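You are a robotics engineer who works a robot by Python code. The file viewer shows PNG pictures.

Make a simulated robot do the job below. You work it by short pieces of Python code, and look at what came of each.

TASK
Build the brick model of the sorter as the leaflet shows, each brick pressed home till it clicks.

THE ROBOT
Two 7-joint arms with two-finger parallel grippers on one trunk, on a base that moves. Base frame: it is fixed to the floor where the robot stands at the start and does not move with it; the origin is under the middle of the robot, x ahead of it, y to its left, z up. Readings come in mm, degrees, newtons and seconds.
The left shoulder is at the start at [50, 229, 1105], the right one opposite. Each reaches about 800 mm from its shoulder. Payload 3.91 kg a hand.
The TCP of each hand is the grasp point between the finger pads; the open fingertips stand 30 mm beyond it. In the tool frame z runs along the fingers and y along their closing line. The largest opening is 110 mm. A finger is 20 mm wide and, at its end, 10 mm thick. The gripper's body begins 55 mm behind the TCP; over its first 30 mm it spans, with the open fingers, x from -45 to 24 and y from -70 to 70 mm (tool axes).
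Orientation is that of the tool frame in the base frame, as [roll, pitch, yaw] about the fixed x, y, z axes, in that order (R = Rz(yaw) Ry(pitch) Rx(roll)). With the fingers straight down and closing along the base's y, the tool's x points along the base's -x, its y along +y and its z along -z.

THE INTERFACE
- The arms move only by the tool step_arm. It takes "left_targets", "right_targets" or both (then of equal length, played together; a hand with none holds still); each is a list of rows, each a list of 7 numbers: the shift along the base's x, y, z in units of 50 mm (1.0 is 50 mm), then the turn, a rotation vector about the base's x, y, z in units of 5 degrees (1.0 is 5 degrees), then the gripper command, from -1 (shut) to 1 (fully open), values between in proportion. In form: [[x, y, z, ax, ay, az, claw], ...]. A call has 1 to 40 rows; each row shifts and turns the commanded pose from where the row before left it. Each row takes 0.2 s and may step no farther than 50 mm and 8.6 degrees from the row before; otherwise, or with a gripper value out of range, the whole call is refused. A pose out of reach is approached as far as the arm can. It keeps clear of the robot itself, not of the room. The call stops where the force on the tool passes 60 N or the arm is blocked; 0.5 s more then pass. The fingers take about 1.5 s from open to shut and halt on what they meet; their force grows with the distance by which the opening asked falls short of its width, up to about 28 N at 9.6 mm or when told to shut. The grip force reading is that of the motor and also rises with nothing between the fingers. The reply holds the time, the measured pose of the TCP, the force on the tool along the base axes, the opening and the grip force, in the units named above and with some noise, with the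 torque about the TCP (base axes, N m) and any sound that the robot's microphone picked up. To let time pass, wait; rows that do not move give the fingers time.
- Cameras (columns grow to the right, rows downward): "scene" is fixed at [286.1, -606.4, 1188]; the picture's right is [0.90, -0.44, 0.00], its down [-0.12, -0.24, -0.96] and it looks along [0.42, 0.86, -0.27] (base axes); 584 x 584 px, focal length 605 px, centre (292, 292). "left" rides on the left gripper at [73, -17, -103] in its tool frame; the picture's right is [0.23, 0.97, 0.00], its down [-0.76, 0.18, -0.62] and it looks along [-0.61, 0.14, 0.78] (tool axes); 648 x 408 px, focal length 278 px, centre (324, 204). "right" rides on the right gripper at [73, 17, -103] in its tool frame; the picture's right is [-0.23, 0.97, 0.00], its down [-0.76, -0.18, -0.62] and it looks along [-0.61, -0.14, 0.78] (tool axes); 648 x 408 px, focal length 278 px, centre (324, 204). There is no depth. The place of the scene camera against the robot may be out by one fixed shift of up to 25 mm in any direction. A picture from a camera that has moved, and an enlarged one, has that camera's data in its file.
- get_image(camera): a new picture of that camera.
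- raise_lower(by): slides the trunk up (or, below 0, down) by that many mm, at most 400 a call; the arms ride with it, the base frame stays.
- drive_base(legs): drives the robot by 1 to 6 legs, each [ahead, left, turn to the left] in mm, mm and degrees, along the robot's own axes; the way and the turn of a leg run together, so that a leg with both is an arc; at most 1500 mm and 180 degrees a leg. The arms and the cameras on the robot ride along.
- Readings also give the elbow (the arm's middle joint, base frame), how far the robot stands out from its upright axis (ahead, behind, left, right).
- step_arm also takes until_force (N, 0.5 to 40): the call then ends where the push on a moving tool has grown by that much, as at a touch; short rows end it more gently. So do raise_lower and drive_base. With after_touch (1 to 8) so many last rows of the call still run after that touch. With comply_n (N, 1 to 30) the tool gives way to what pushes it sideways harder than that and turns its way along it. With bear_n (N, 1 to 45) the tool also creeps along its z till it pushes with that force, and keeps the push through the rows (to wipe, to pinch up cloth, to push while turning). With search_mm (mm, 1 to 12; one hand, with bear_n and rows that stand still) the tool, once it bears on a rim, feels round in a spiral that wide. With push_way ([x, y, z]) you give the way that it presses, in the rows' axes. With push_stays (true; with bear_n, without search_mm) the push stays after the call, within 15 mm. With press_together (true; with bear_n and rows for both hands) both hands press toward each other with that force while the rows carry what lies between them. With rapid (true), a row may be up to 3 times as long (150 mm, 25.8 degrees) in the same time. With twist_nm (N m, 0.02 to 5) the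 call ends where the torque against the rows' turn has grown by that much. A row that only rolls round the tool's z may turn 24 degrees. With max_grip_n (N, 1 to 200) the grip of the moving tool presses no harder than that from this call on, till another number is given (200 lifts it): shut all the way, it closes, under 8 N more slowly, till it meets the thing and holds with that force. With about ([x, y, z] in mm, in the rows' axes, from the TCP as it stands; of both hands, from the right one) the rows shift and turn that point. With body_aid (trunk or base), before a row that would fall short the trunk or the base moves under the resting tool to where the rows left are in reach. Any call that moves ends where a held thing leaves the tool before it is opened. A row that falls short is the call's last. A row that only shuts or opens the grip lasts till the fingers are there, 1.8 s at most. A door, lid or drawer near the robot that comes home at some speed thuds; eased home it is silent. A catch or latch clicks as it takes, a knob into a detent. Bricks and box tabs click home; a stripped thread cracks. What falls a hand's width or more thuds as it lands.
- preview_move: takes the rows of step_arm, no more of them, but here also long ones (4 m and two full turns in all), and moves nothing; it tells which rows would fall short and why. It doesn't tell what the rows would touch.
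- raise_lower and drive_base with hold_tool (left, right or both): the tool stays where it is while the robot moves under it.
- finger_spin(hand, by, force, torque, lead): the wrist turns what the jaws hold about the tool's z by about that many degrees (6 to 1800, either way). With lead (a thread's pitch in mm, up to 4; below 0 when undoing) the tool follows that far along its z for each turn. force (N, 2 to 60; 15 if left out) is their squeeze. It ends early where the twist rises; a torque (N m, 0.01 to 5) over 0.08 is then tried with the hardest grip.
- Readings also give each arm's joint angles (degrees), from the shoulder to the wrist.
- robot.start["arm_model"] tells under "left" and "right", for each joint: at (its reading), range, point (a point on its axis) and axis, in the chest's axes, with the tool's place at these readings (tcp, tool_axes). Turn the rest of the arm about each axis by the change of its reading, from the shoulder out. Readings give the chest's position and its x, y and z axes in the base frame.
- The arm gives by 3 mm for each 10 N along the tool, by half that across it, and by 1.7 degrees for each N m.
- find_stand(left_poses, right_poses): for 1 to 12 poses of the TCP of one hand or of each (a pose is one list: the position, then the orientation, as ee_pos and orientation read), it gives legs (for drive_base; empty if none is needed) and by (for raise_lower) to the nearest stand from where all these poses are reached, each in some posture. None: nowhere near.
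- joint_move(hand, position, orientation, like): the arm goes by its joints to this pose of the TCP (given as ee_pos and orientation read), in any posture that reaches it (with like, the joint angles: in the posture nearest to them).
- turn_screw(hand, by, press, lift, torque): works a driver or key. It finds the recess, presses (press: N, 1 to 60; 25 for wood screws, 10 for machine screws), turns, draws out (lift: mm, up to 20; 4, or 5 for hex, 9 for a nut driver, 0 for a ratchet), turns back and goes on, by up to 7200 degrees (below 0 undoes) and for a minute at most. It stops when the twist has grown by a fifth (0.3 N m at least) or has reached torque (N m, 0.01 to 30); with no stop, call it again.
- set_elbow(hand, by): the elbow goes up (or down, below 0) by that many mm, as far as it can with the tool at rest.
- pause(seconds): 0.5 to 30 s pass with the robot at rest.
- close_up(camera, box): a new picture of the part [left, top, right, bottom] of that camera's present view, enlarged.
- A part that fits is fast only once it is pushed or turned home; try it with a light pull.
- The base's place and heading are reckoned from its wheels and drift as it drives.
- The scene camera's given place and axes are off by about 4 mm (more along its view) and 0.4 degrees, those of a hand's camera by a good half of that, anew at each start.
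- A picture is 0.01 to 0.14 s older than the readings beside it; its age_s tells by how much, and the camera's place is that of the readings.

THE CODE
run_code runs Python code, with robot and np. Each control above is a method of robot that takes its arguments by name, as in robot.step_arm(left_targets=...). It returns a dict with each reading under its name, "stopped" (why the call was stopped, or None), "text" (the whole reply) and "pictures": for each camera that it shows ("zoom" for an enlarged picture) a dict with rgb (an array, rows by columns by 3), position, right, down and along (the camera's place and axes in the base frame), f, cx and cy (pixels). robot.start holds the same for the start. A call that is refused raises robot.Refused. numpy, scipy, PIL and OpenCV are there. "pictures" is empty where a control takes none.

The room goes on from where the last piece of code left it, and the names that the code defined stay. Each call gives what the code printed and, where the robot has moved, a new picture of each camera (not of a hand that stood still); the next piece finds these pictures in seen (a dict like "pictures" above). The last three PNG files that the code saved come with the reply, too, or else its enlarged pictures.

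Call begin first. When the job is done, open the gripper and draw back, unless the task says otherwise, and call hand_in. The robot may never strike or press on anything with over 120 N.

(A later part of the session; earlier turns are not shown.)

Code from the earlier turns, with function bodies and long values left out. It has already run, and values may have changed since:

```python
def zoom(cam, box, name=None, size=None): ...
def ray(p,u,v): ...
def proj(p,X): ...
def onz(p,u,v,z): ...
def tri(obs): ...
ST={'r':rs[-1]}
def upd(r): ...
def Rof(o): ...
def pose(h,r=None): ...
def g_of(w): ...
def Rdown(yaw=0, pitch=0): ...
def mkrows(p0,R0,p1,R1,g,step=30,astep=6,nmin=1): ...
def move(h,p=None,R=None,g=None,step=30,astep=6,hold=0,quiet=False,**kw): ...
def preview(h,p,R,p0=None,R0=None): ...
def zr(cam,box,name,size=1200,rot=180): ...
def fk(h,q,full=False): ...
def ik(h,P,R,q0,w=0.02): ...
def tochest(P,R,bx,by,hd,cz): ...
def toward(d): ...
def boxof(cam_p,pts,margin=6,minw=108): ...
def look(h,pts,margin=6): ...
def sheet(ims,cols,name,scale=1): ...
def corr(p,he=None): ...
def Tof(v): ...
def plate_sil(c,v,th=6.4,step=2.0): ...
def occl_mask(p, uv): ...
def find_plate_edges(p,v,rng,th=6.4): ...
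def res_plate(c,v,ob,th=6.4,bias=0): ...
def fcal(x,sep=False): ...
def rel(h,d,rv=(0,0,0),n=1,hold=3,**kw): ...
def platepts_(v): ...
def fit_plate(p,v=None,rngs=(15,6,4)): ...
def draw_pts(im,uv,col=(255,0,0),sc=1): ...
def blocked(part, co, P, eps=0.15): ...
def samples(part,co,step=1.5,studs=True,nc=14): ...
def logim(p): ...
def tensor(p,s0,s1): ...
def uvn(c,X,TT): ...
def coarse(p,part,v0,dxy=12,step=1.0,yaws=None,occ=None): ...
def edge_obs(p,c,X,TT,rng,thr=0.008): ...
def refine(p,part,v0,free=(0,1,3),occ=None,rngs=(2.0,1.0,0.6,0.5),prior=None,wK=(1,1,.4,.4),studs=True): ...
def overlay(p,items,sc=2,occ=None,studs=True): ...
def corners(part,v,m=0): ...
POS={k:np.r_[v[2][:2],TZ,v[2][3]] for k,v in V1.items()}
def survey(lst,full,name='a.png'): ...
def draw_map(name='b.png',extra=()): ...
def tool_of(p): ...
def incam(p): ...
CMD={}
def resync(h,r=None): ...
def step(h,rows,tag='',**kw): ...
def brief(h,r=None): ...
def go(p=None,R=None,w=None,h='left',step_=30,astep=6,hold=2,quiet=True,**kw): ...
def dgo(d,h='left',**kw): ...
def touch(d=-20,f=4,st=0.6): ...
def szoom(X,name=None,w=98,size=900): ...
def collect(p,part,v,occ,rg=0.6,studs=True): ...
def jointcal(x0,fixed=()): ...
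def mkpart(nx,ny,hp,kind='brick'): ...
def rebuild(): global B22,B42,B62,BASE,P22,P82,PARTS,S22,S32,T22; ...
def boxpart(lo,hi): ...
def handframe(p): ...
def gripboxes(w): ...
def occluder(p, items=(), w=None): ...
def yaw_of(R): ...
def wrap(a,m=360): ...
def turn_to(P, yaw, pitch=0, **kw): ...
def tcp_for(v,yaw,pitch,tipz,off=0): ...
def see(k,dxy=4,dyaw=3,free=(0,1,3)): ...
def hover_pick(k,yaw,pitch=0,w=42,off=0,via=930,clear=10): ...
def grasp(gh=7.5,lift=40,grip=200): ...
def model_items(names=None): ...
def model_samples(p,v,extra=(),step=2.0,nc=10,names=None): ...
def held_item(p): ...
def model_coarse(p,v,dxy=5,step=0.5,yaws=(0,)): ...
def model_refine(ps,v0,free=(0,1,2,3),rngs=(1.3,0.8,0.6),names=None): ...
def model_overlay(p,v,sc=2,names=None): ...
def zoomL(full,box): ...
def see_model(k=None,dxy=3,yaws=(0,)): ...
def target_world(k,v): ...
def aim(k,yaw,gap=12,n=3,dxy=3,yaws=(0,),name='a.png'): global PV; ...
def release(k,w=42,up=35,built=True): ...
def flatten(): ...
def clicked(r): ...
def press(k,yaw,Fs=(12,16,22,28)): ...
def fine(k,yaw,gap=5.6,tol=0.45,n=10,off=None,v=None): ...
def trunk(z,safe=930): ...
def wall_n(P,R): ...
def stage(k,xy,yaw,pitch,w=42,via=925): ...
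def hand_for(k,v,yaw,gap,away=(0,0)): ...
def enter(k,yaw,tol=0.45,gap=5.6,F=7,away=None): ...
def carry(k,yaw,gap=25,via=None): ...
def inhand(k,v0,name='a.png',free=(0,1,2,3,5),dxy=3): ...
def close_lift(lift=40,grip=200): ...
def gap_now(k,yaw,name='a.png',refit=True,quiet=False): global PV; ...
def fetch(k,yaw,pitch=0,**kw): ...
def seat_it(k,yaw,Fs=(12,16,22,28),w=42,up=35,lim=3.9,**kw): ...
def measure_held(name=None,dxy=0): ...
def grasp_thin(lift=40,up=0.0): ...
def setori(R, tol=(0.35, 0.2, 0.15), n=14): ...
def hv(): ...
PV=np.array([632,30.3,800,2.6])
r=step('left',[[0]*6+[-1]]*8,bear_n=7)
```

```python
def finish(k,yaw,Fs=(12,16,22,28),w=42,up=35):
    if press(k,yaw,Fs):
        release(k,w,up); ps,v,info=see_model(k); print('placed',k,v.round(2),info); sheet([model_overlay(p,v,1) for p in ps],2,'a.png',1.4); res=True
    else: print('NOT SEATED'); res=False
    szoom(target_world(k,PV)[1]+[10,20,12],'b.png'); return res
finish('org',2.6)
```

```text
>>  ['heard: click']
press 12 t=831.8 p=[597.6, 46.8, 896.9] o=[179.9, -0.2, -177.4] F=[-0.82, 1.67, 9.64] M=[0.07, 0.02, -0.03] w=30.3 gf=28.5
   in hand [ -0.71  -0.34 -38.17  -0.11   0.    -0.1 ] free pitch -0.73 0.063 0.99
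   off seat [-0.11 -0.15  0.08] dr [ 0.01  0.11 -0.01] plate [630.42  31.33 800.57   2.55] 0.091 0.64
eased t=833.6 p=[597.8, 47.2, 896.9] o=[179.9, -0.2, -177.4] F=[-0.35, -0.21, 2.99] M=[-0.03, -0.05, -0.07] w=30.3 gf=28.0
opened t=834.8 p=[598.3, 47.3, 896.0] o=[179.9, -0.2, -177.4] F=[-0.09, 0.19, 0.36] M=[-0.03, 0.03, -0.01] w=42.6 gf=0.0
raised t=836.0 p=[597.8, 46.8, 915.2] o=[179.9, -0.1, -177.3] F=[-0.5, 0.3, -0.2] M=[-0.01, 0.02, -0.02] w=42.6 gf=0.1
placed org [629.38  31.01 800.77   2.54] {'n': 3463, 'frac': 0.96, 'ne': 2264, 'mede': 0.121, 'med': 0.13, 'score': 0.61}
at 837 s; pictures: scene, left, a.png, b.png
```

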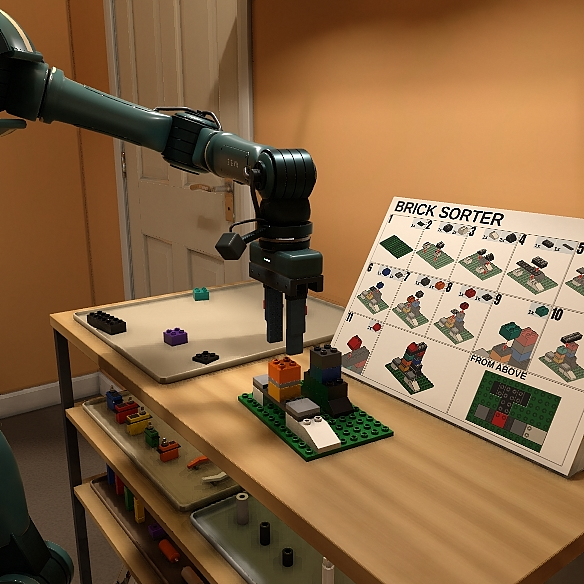

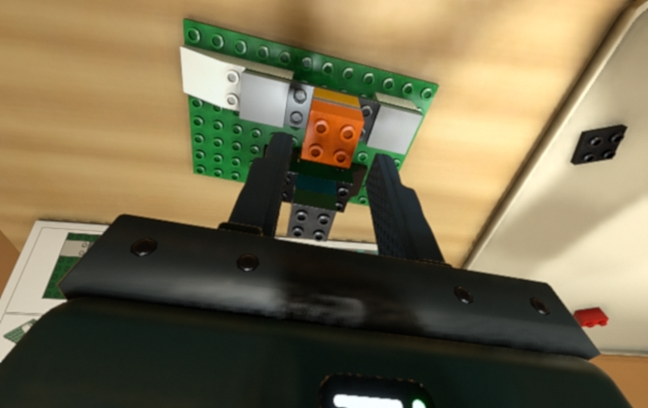

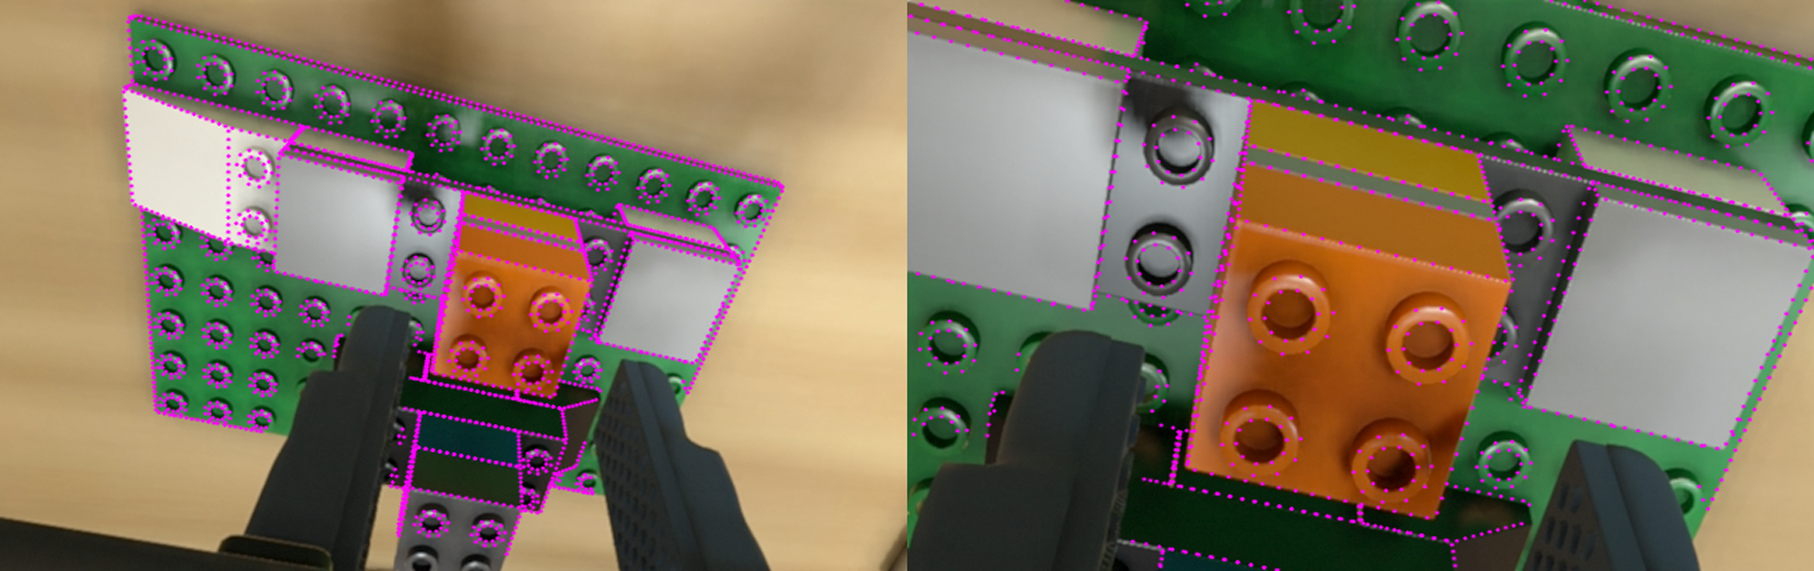

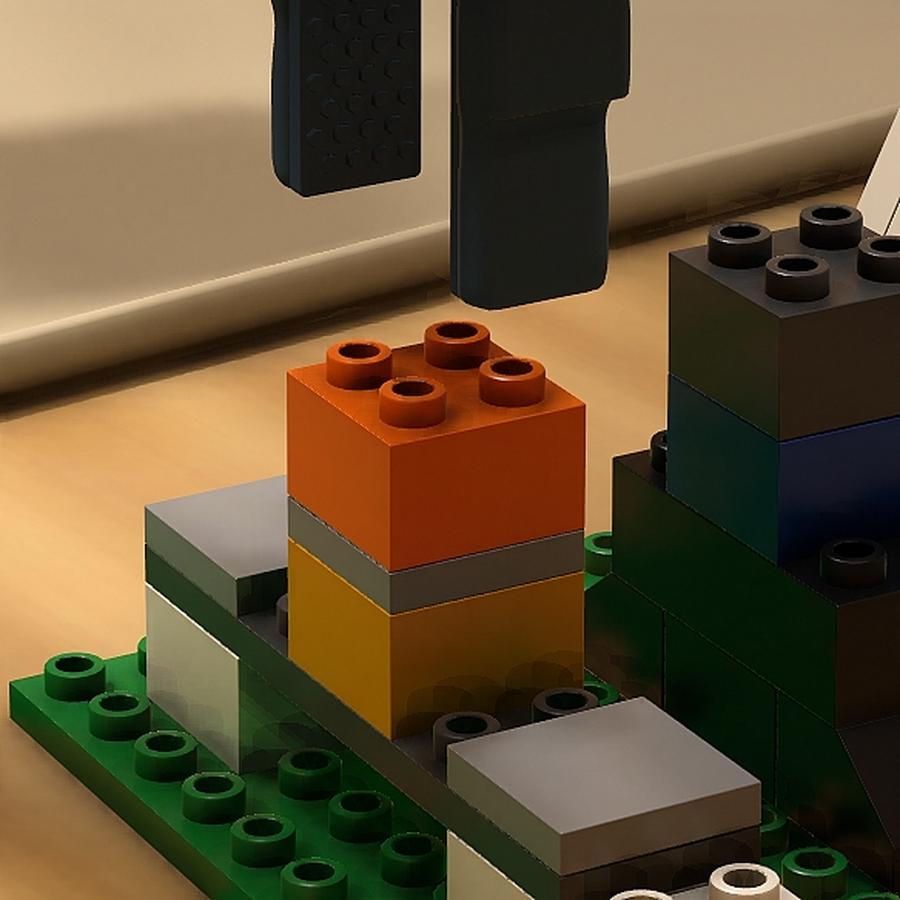

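```python
fetch('bp',27.6)
for k,y in (('red',-2.8),('red',87.2),('teal',80.5),('rs',32.7)):
    print(k,y); preview('left',tcp_for(POS[k],y,0,8.5),Rdown(y))
```

```text
bp seen [571.02 284.38 804.    27.69] {'n': 241, 'frac': 1.0, 'med': 0.082, 'score': 0.73} d [-0.06 -0.11  0.07] dyaw 0.28
t=842.4 p=[569.5, 284.9, 854.9] o=[179.8, -0.1, -152.7] F=[0.17, -0.31, -0.82] M=[-0.04, 0.0, 0.03] w=42.6 gf=0.1 [49.0, 69.9, -84.0, 115.0, -117.7, 67.4, -66.8]
red -2.8
red 87.2
teal 80.5
rs 32.7
at 842 s; pictures: scene, left, a.png
```

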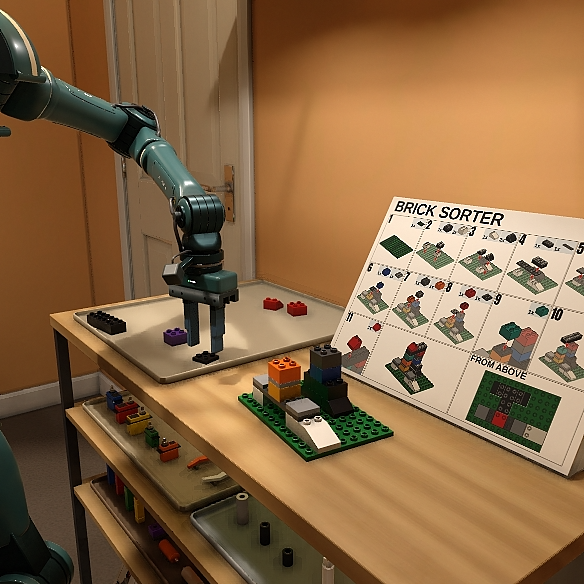

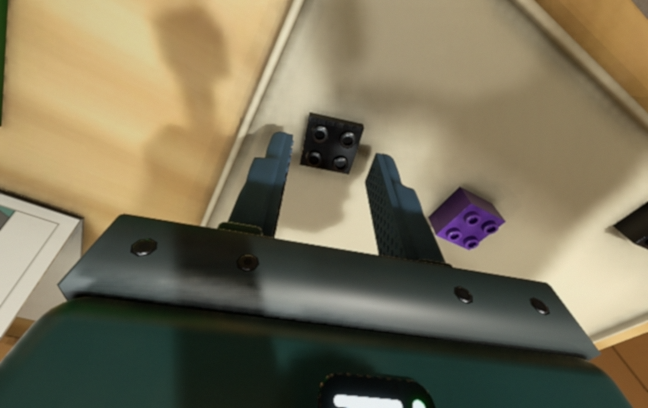

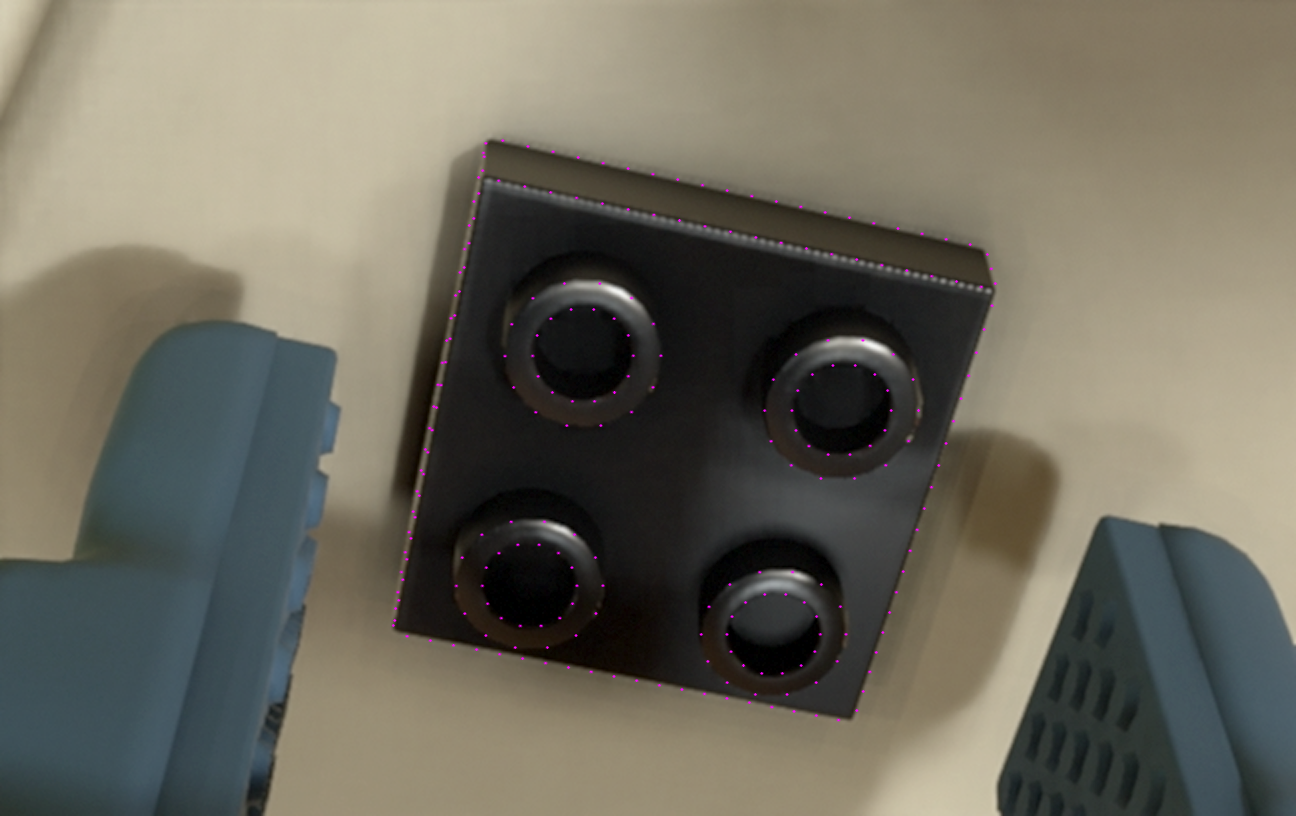

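```python
grasp_thin(up=0.8)
carry('bp',2.6,gap=25)
aim('bp',2.6,gap=11,n=3,dxy=6,yaws=(-1,-.5,0,.5,1),name='b.png')
```

```text
>>  ["stopped in row 13 (left hand): the force on the tool changed by as much as was asked; the commanded pose now lies on the row's line, as far along as the tool got"]
t=847.3 p=[568.7, 283.3, 834.1] o=[-179.8, 0.3, -152.1] F=[-0.4, 0.3, 0.2] M=[-0.02, -0.01, 0.0] w=42.6 gf=0.4 STOP:stopped in row 13 (left hand): the force on the tool changed by as much as was asked; the commanded pose now lies on the row's line, as far along as the tool got
floor at tip z 804.1
closed t=849.4 p=[568.5, 283.4, 835.3] o=[-179.8, 0.3, -152.1] F=[-0.12, 0.21, -0.27] M=[-0.01, -0.01, 0.0] w=31.0 gf=28.1
lifted t=851.6 p=[569.4, 282.7, 873.1] o=[-179.8, 0.3, -152.1] F=[0.11, 0.17, -0.01] M=[-0.02, -0.01, 0.0] w=31.0 gf=27.9 expected [  2.53   0.   -31.31   0.     0.     0.3 ]
   in hand [  1.41  -0.2  -31.8   -0.02   0.     0.3 ] free pitch 0.27 0.067 0.99
carried t=855.9 p=[597.2, 45.7, 933.2] o=[-179.9, 0.2, -177.4] F=[0.35, -0.55, -0.56] M=[0.0, 0.02, 0.01] w=31.0 gf=27.8 [68.8, 31.0, -82.0, 86.5, -107.9, 85.7, -86.8]
plate [630.02  32.02 800.32   2.57] {'n': 2849, 'frac': 0.96, 'ne': 1715, 'mede': 0.094, 'med': 0.115, 'score': 0.65} d [ -1.35   0.93 -14.33] dr [ 0.1  -0.1  -0.01]
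plate [630.87  32.57 800.99   2.57] {'n': 2656, 'frac': 0.96, 'ne': 1640, 'mede': 0.1, 'med': 0.117, 'score': 0.63} d [-0.13  1.09 -0.3 ] dr [ 0.11 -0.2  -0.01]
plate [629.71  31.63 799.79   2.48] {'n': 2657, 'frac': 0.96, 'ne': 1641, 'mede': 0.103, 'med': 0.119, 'score': 0.65} d [-0.61  0.27  0.55] dr [-0.3   0.09 -0.01]
at 858 s; pictures: scene, left, a.png, b.png
```

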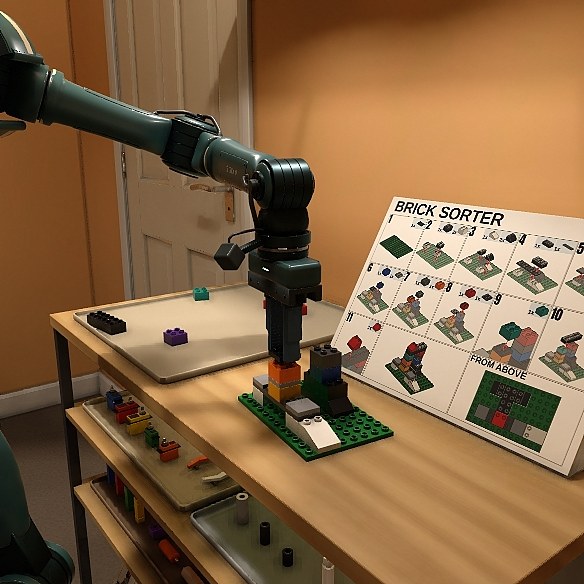

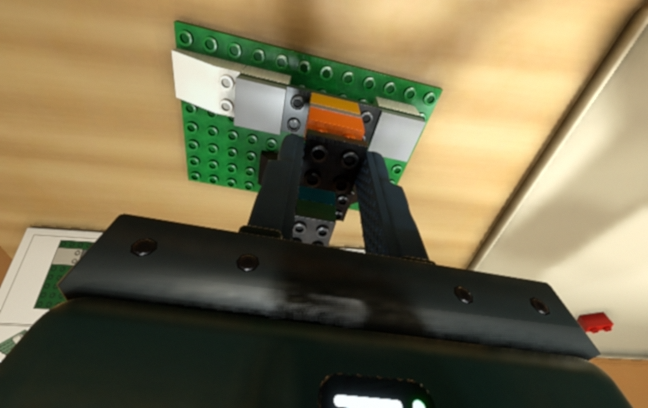

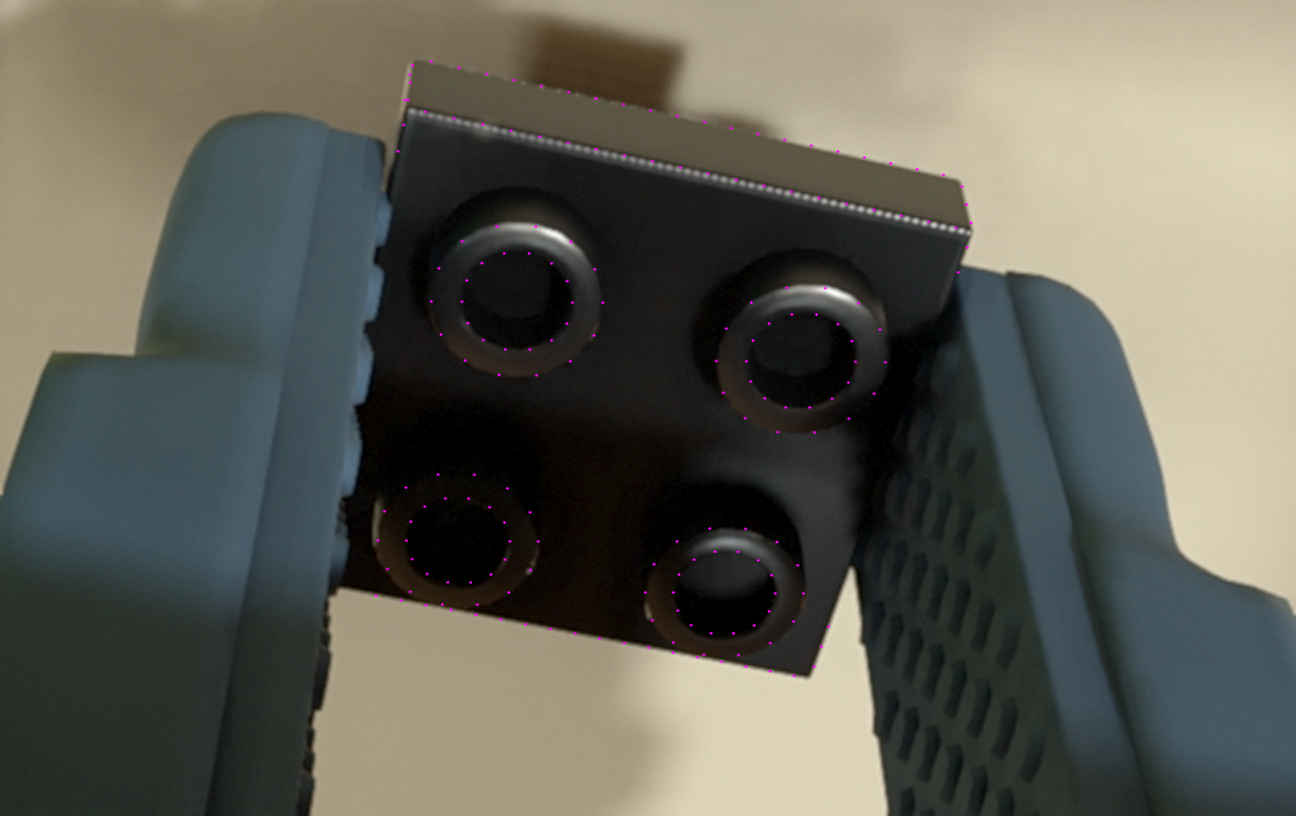

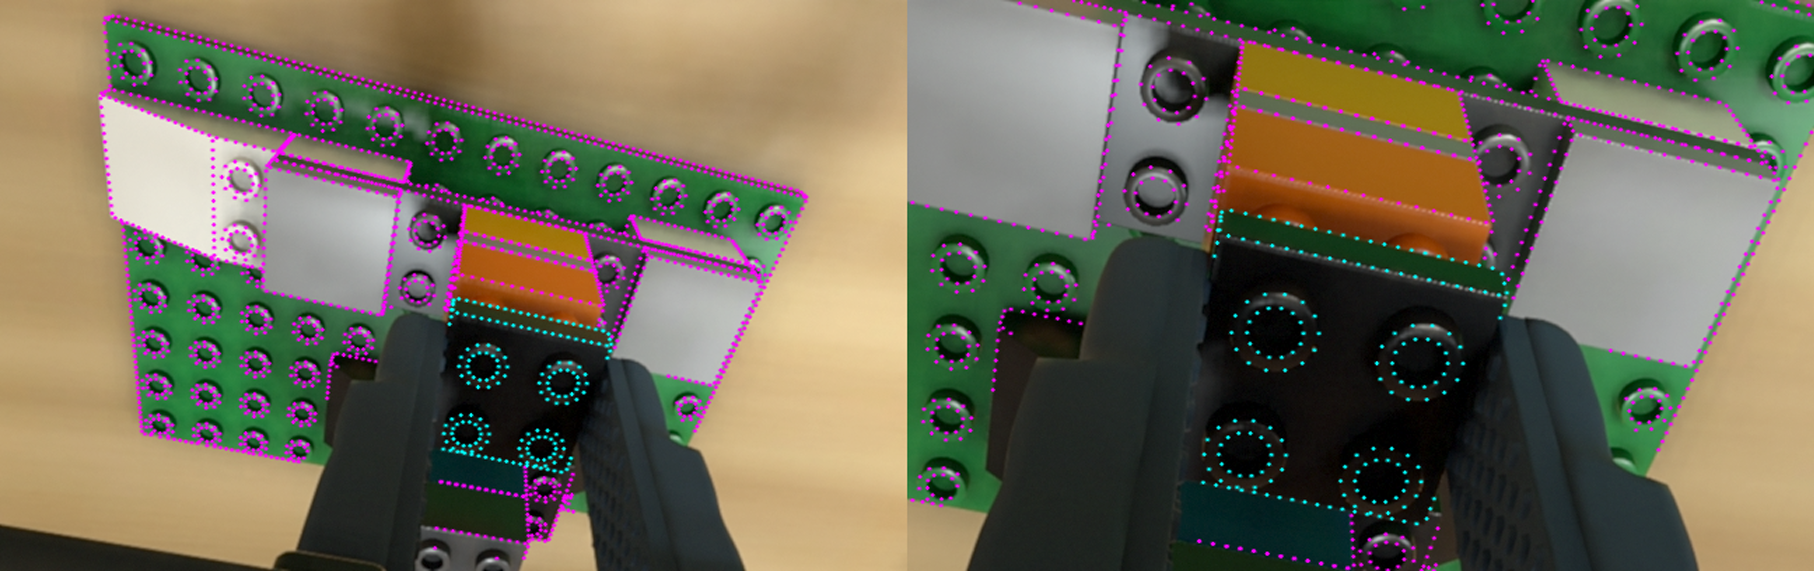

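```python
seat_it('bp',2.6,tol=0.32)
```

```text
in hand [  1.02  -0.41 -30.91   0.05   0.     0.3 ] free pitch -1.3 0.082 0.99
   off seat [-0.44  0.66  6.27] dr [ 0.34 -0.04 -0.06] plate [630.94  33.09 799.45   2.67] 0.112 0.63
   off seat [-0.4   0.6   5.23] dr [ 0.35  0.05 -0.06] plate [631.41  32.43 799.89   2.54] 0.119 0.65
   off seat [0.44 0.13 5.28] dr [ 0.25  0.03 -0.08] plate [630.5   31.66 800.02   2.56] 0.111 0.64
   off seat [0.44 0.2  5.24] dr [ 0.26  0.03 -0.08] plate [630.5   31.59 800.07   2.56] 0.112 0.66
   off seat [-0.12 -0.79  5.26] dr [ 0.28 -0.02 -0.08] plate [630.63  30.65 800.32   2.56] 0.113 0.64
   off seat [-0.8  -0.41  4.28] dr [ 0.43  0.16 -0.02] plate [630.29  31.43 800.02   2.55] 0.12 0.63
   off seat [-0.3   0.74  6.31] dr [ 0.3   0.02 -0.05] plate [630.48  31.59 801.03   2.66] 0.113 0.64
   off seat [0.56 0.09 6.39] dr [ 0.29  0.04 -0.07] plate [630.14  32.67 799.11   2.62] 0.104 0.65
   off seat [ 0.59 -0.03  5.34] dr [ 0.39  0.08 -0.04] plate [629.32  32.31 800.15   2.59] 0.115 0.64
   off seat [-0.38  0.59  4.28] dr [ 0.31  0.03 -0.07] plate [629.33  32.74 800.35   2.54] 0.114 0.65
   off seat [-0.28  0.49  5.28] dr [ 0.41  0.01 -0.03] plate [630.26  32.33 799.1    2.55] 0.123 0.63
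entered t=869.7 p=[596.5, 46.5, 910.4] o=[179.8, 0.4, -177.5] F=[-0.27, 1.14, 5.44] M=[0.05, -0.01, -0.01] w=31.0 gf=28.2
   in hand [  1.12  -0.33 -31.09  -0.03   0.     0.3 ] free pitch -0.38 0.077 0.99
   off seat [ 0.15 -0.14  2.65] dr [ 0.32 -0.02 -0.01] plate [630.17  32.81 800.23   2.53] 0.111 0.65
  >>  ['heard: click']
press 12 t=871.5 p=[596.1, 46.4, 907.9] o=[179.8, 0.4, -177.5] F=[-0.49, 2.77, 9.85] M=[0.1, -0.02, 0.05] w=31.0 gf=27.9
   in hand [  1.16  -0.34 -31.14  -0.06   0.     0.3 ] free pitch -0.44 0.077 0.99
   off seat [ 0.04 -0.14 -0.36] dr [ 0.26 -0.06 -0.01] plate [630.65  31.13 800.17   2.55] 0.119 0.65
eased t=873.3 p=[596.1, 46.4, 907.9] o=[179.8, 0.4, -177.5] F=[0.17, 0.69, 2.85] M=[-0.02, -0.07, 0.03] w=31.0 gf=28.2
opened t=874.5 p=[596.4, 46.9, 907.1] o=[179.8, 0.4, -177.5] F=[-0.28, 0.08, 0.34] M=[0.01, 0.05, -0.02] w=42.1 gf=0.1
raised t=875.7 p=[595.4, 46.7, 926.9] o=[179.8, 0.4, -177.5] F=[0.3, 1.0, 0.4] M=[-0.01, -0.02, -0.01] w=42.1 gf=0.1
placed bp [629.99  32.05 799.41   2.51] {'n': 3605, 'frac': 0.96, 'ne': 2381, 'mede': 0.15, 'med': 0.164, 'score': 0.61}
at 877 s; pictures: scene, left, a.png, b.png
```

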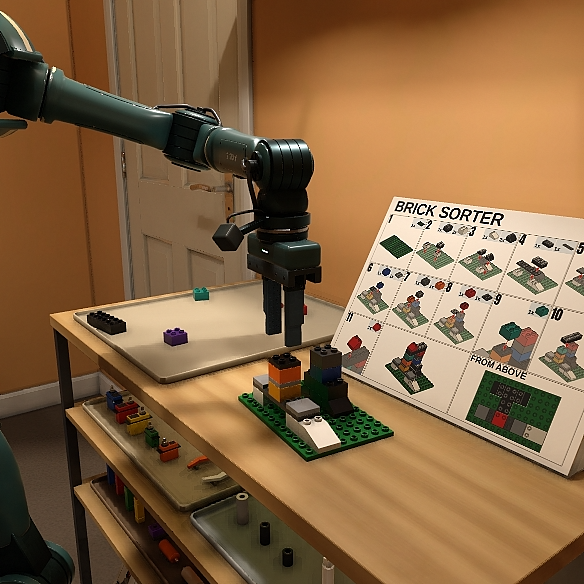

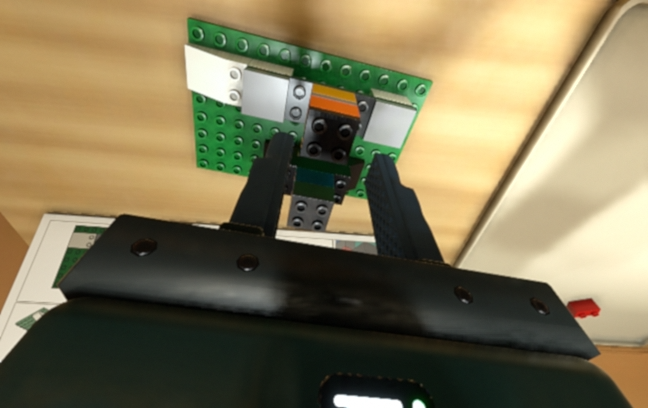

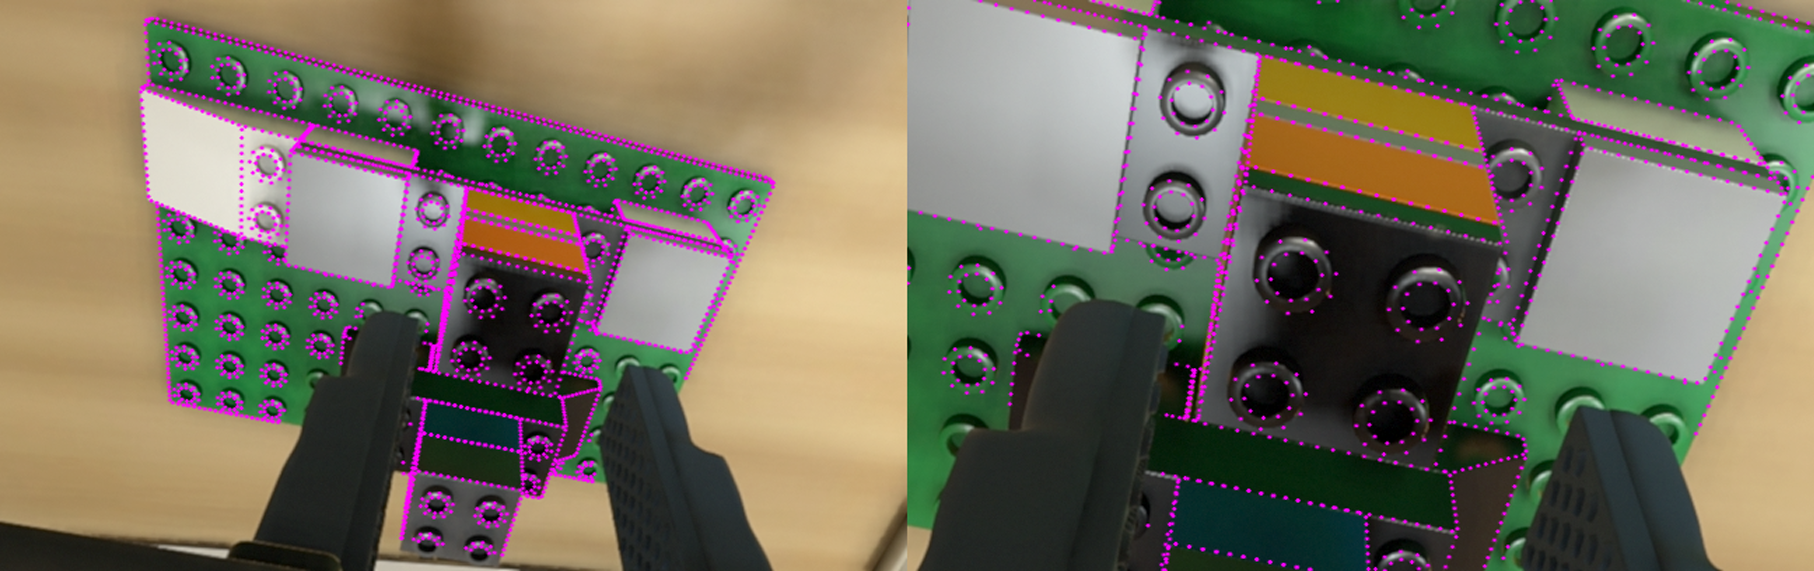

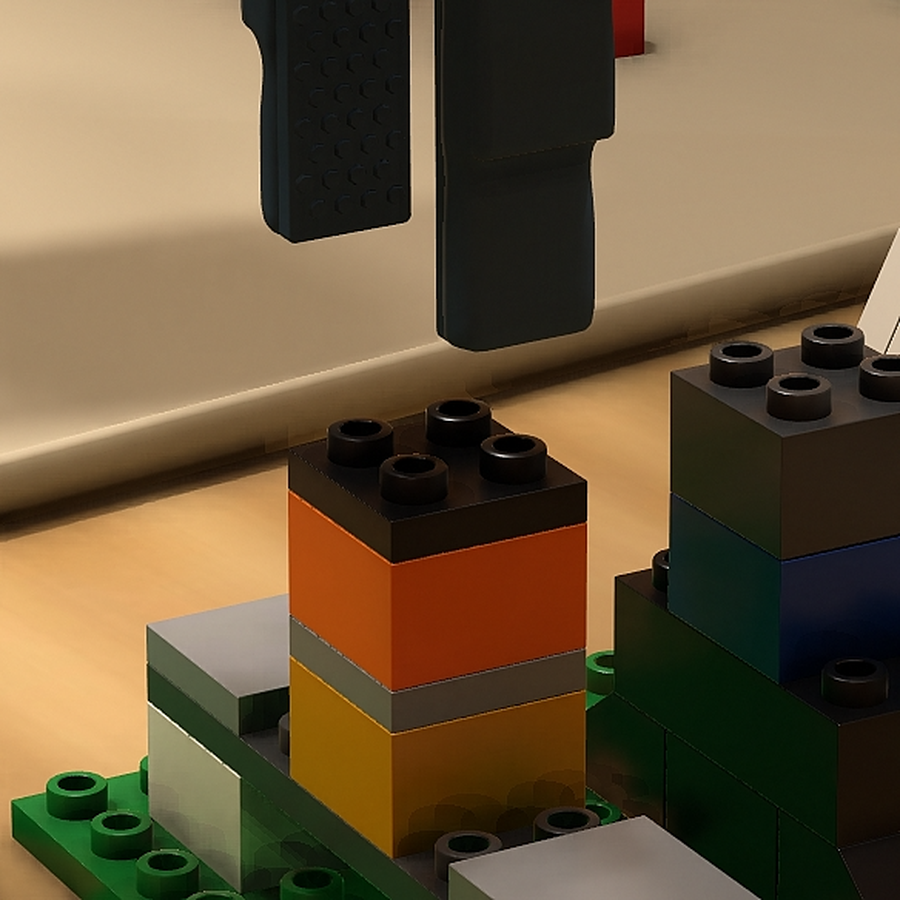

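```python
p0=CMD['left'][0]; go([p0[0],p0[1],950],hold=0); turn_to([660,270,950],0)
for k,y in (('red',-2.8),('red',87.2),('teal',80.5),('rs',32.7)):
    print(k,y,preview('left',tcp_for(POS[k],y,0,8.5),Rdown(y)))
```

```text
red -2.8 every row is in reach
red 87.2 every row is in reach
teal 80.5 every row is in reach
rs 32.7 every row is in reach
at 880 s; pictures: scene, left
```

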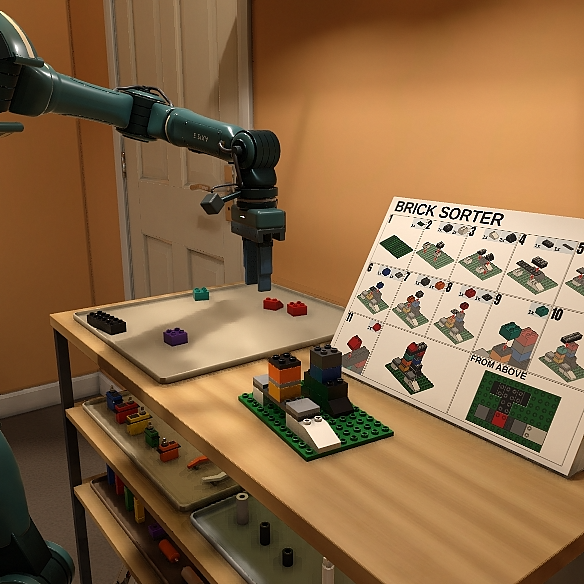

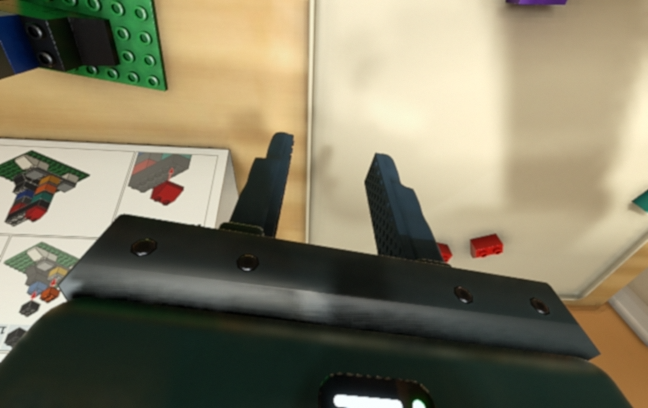

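```python
hover_pick('red',-2.8)
```

```text
red seen [823.35 448.73 804.    87.63] {'n': 268, 'frac': 1.0, 'med': 0.061, 'score': 0.66} d [-2.91  1.26 -1.01] dyaw 0.46
red seen [823.91 448.21 804.    87.53] {'n': 268, 'frac': 1.0, 'med': 0.091, 'score': 0.71} d [-0.95 -0.07 -0.29] dyaw 0.11
red seen [824.26 447.53 804.    87.51] {'n': 266, 'frac': 0.99, 'med': 0.077, 'score': 0.69} d [-0.15 -0.71  0.49] dyaw 0.15
t=885.3 p=[823.8, 449.3, 868.0] o=[-179.8, -0.1, 177.5] F=[-0.08, -0.1, -0.14] M=[0.0, -0.01, 0.0] w=42.1 gf=0.0 [58.2, 63.5, -78.8, 48.1, -88.3, 67.8, -163.9]
at 885 s; pictures: scene, left, a.png
```

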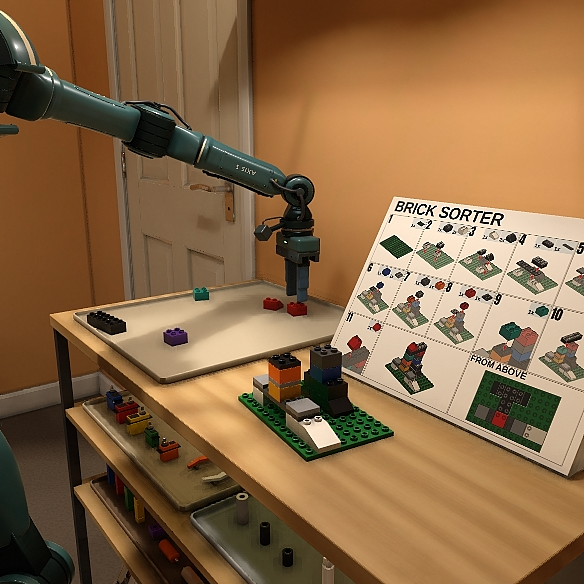

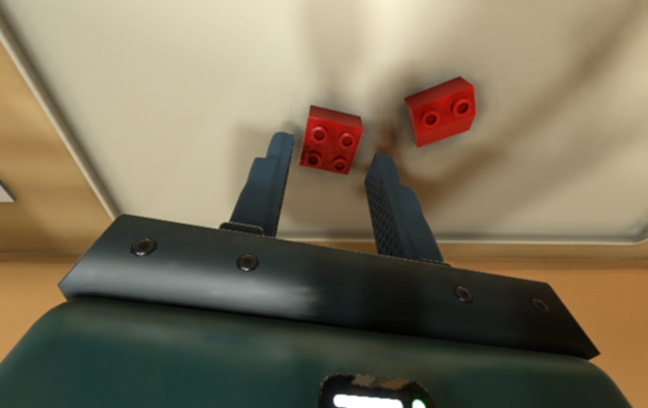

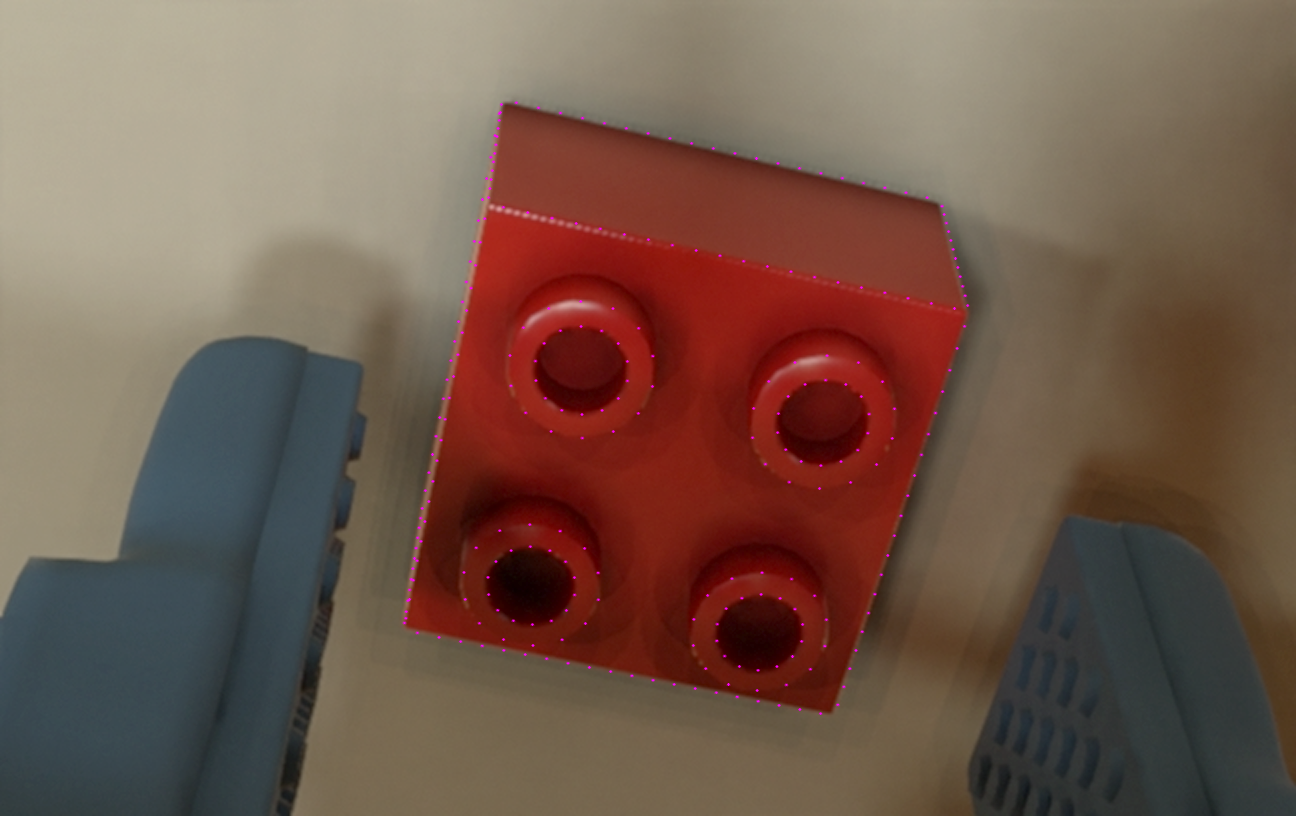

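```python
print([j['range'] for j in robot.start['arm_model']['left']['joints']] if 'joints' in robot.start['arm_model']['left'] else list(robot.start['arm_model']['left'].keys()))
grasp(8.5)
carry('red',2.6,gap=25)
aim('red',2.6,gap=11,n=3,dxy=6,yaws=(-1,-.5,0,.5,1),name='b.png')
```

```text
['at', 'range', 'point', 'axis', 'slides', 'tcp', 'tool_axes']
closed t=888.7 p=[824.4, 446.8, 843.4] o=[179.8, 0.2, 177.5] F=[0.14, -0.28, -0.15] M=[0.0, 0.01, 0.01] w=30.5 gf=28.2
lifted t=890.8 p=[824.9, 448.0, 883.1] o=[179.8, 0.2, 177.5] F=[-0.24, -0.09, 0.01] M=[0.0, 0.03, -0.01] w=30.5 gf=27.9 expected [ -0.31   0.   -39.4   90.     0.     0.2 ]
   in hand [  0.01  -0.17 -39.41  90.44   0.     0.2 ] free pitch -0.23 0.077 0.99
Traceback (most recent call last):
  File "code108", line 3, in <module>
    carry('red',2.6,gap=25)
    ~~~~~^^^^^^^^^^^^^^^^^^
  File "code66", line 7, in carry
    y0=(yaw_of(CMD['left'][1])+45)%360-45; turn_to([680,300,via],(y0+yaw)/2)
                                           ~~~~~~~^^^^^^^^^^^^^^^^^^^^^^^^^^
  File "code48", line 34, in turn_to
    r=go(p0+(np.array(P)-p0)*k/n,Rdown(y0+(yaw-y0)*k/n,pitch if k==n else 0),hold=2 if k==n else 0,**kw)
  File "code39", line 28, in go
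    if not r['stopped'] and np.linalg.norm(pose(h)[0]-p)>5: raise RuntimeError('fell short '+brief(h))
                                                            ^^^^^^^^^^^^^^^^^^^^^^^^^^^^^^^^^^^^^^^^^^
RuntimeError: fell short t=893.9 p=[684.9, 299.0, 948.7] o=[-179.7, -0.2, -179.9] F=[-0.07, 0.06, -0.24] M=[-0.02, -0.01, 0.0] w=30.5 gf=28.1
at 894 s; pictures: scene, left, a.png
```

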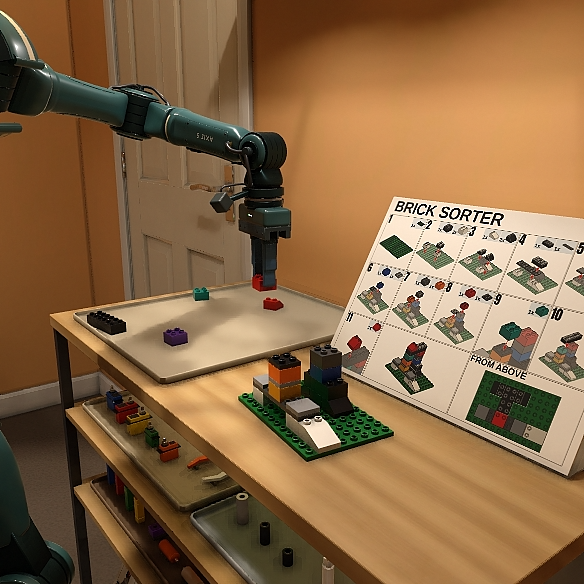

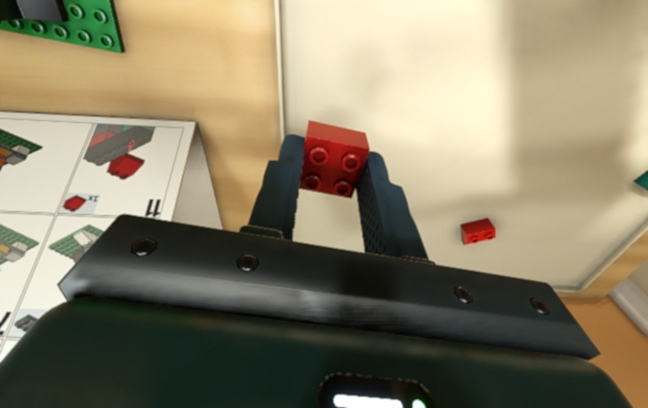

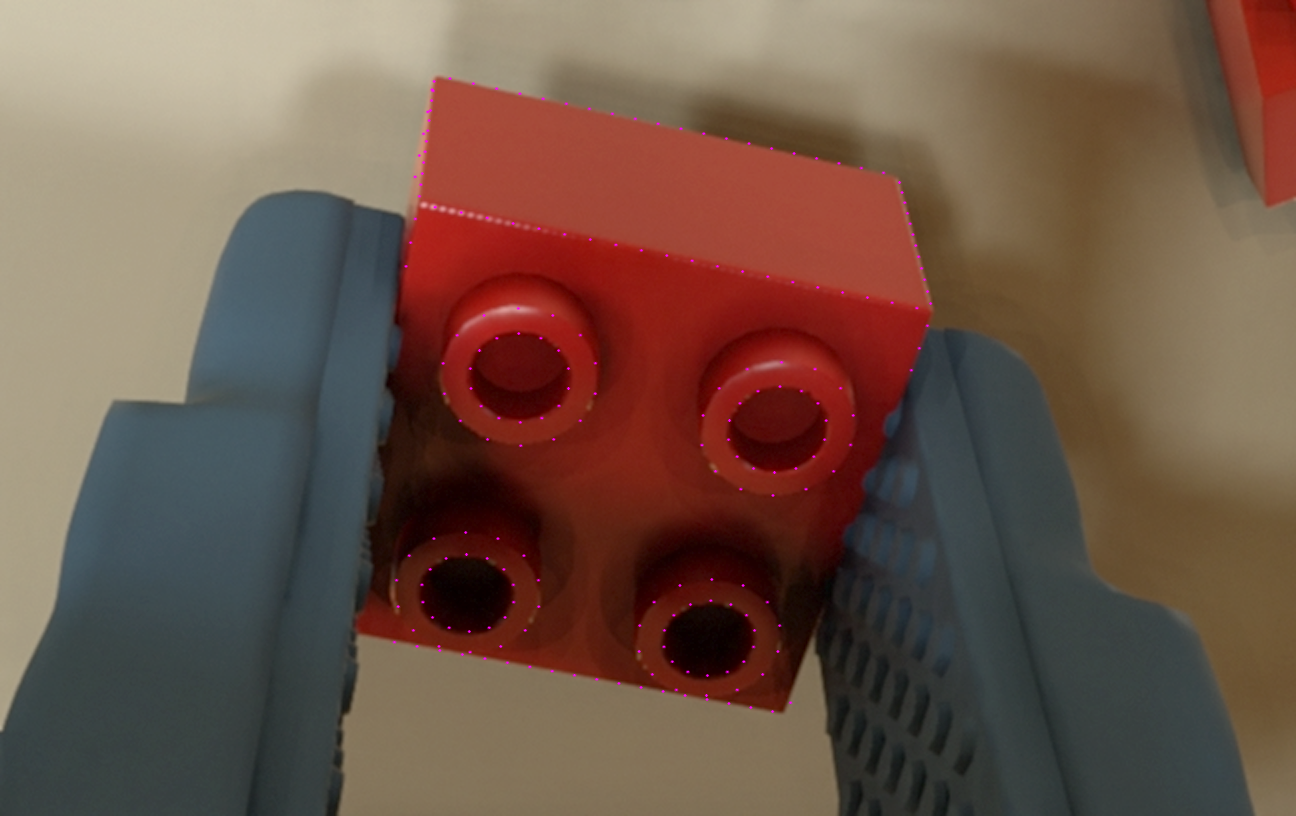

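```python
print(CMD['left'][0], pose('left')[0], ST['r']['left_joint angles'], ST['r']['chest position'], robot.start['arm_model']['left']['range'])
r=step('left',[[0]*6+[-1]]*2); print(brief('left')); resync('left')
carry('red',2.6,gap=25)
aim('red',2.6,gap=11,n=3,dxy=6,yaws=(-1,-.5,0,.5,1),name='b.png')
```

```text
[684.9 299.  948.7] [684.9 299.  948.7] [62.3, 72.5, -76.8, 101.0, -100.3, 78.5, -115.5] [115.7, 224.6, 1248.2] [[-66.0, 170.0], [-23.0, 147.0], [-147.0, 147.0], [2.0, 144.0], [-164.0, 164.0], [-115.0, 115.0], [-172.0, 172.0]]
t=894.4 p=[684.6, 298.8, 948.8] o=[-179.8, -0.2, -180.0] F=[0.16, -0.11, -0.29] M=[0.0, 0.01, 0.04] w=30.5 gf=28.2
Traceback (most recent call last):
  File "code109", line 3, in <module>
    carry('red',2.6,gap=25)
    ~~~~~^^^^^^^^^^^^^^^^^^
  File "code66", line 8, in carry
    turn_to([P[0],P[1],via],yaw); go(P,R,hold=3); print('carried',brief('left'),ST['r']['left_joint angles']); ST['aims']=[]
    ~~~~~~~^^^^^^^^^^^^^^^^^^^^^
  File "code48", line 34, in turn_to
    r=go(p0+(np.array(P)-p0)*k/n,Rdown(y0+(yaw-y0)*k/n,pitch if k==n else 0),hold=2 if k==n else 0,**kw)
  File "code39", line 28, in go
    if not r['stopped'] and np.linalg.norm(pose(h)[0]-p)>5: raise RuntimeError('fell short '+brief(h))
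                                                            ^^^^^^^^^^^^^^^^^^^^^^^^^^^^^^^^^^^^^^^^^^
RuntimeError: fell short t=897.1 p=[657.1, 50.3, 946.7] o=[180.0, -0.2, -177.3] F=[-0.13, -0.37, 0.0] M=[-0.02, 0.0, 0.01] w=30.5 gf=28.0
at 897 s; pictures: scene, left
```

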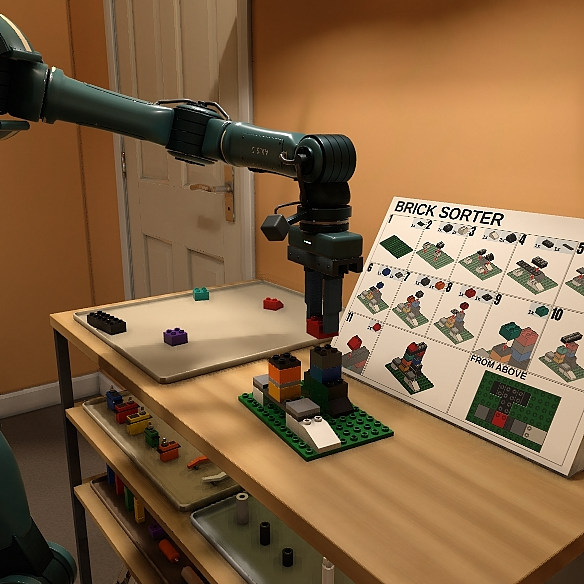

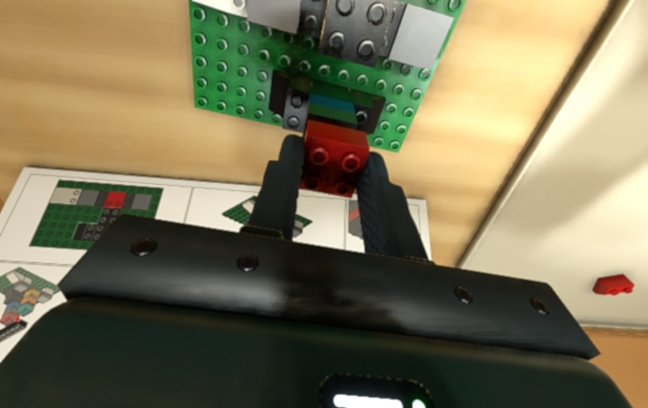

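```python
resync('left'); ST['aims']=[]
aim('red',2.6,gap=25,n=2,dxy=6,yaws=(-1,-.5,0,.5,1),name=None); ST['aims']=[]
aim('red',2.6,gap=11,n=3,dxy=3,name='b.png')
print(CMD['left'][0],brief('left'))
```

```text
plate [631.38  30.81 800.67   2.56] {'n': 2618, 'frac': 0.97, 'ne': 1339, 'mede': 0.158, 'med': 0.145, 'score': 0.57} d [ 5.4  -0.65  0.95] dr [ 0.02 -0.4  -0.58]
plate [630.2   31.58 800.8    2.44] {'n': 2600, 'frac': 0.96, 'ne': 1294, 'mede': 0.149, 'med': 0.139, 'score': 0.57} d [-0.41  0.46  0.85] dr [ 0.2   0.01 -0.2 ]
plate [630.16  31.57 800.84   2.44] {'n': 2589, 'frac': 0.96, 'ne': 1291, 'mede': 0.157, 'med': 0.144, 'score': 0.55} d [ -0.45   0.45 -13.12] dr [ 0.2   0.01 -0.2 ]
plate [630.09  32.24 799.85   2.5 ] {'n': 2428, 'frac': 0.95, 'ne': 1210, 'mede': 0.159, 'med': 0.139, 'score': 0.56} d [-0.44  0.25  0.46] dr [-0.31  0.29  0.36]
plate [630.72  32.61 800.08   2.51] {'n': 2498, 'frac': 0.96, 'ne': 1254, 'mede': 0.162, 'med': 0.15, 'score': 0.58} d [-0.74  0.27 -0.63] dr [-0.09 -0.4  -0.13]
[661.677  50.012 934.428] t=899.8 p=[662.4, 50.3, 933.6] o=[179.9, -0.2, -177.8] F=[0.21, 0.02, -0.1] M=[-0.03, 0.01, 0.02] w=30.5 gf=27.6
at 900 s; pictures: scene, left, b.png
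```

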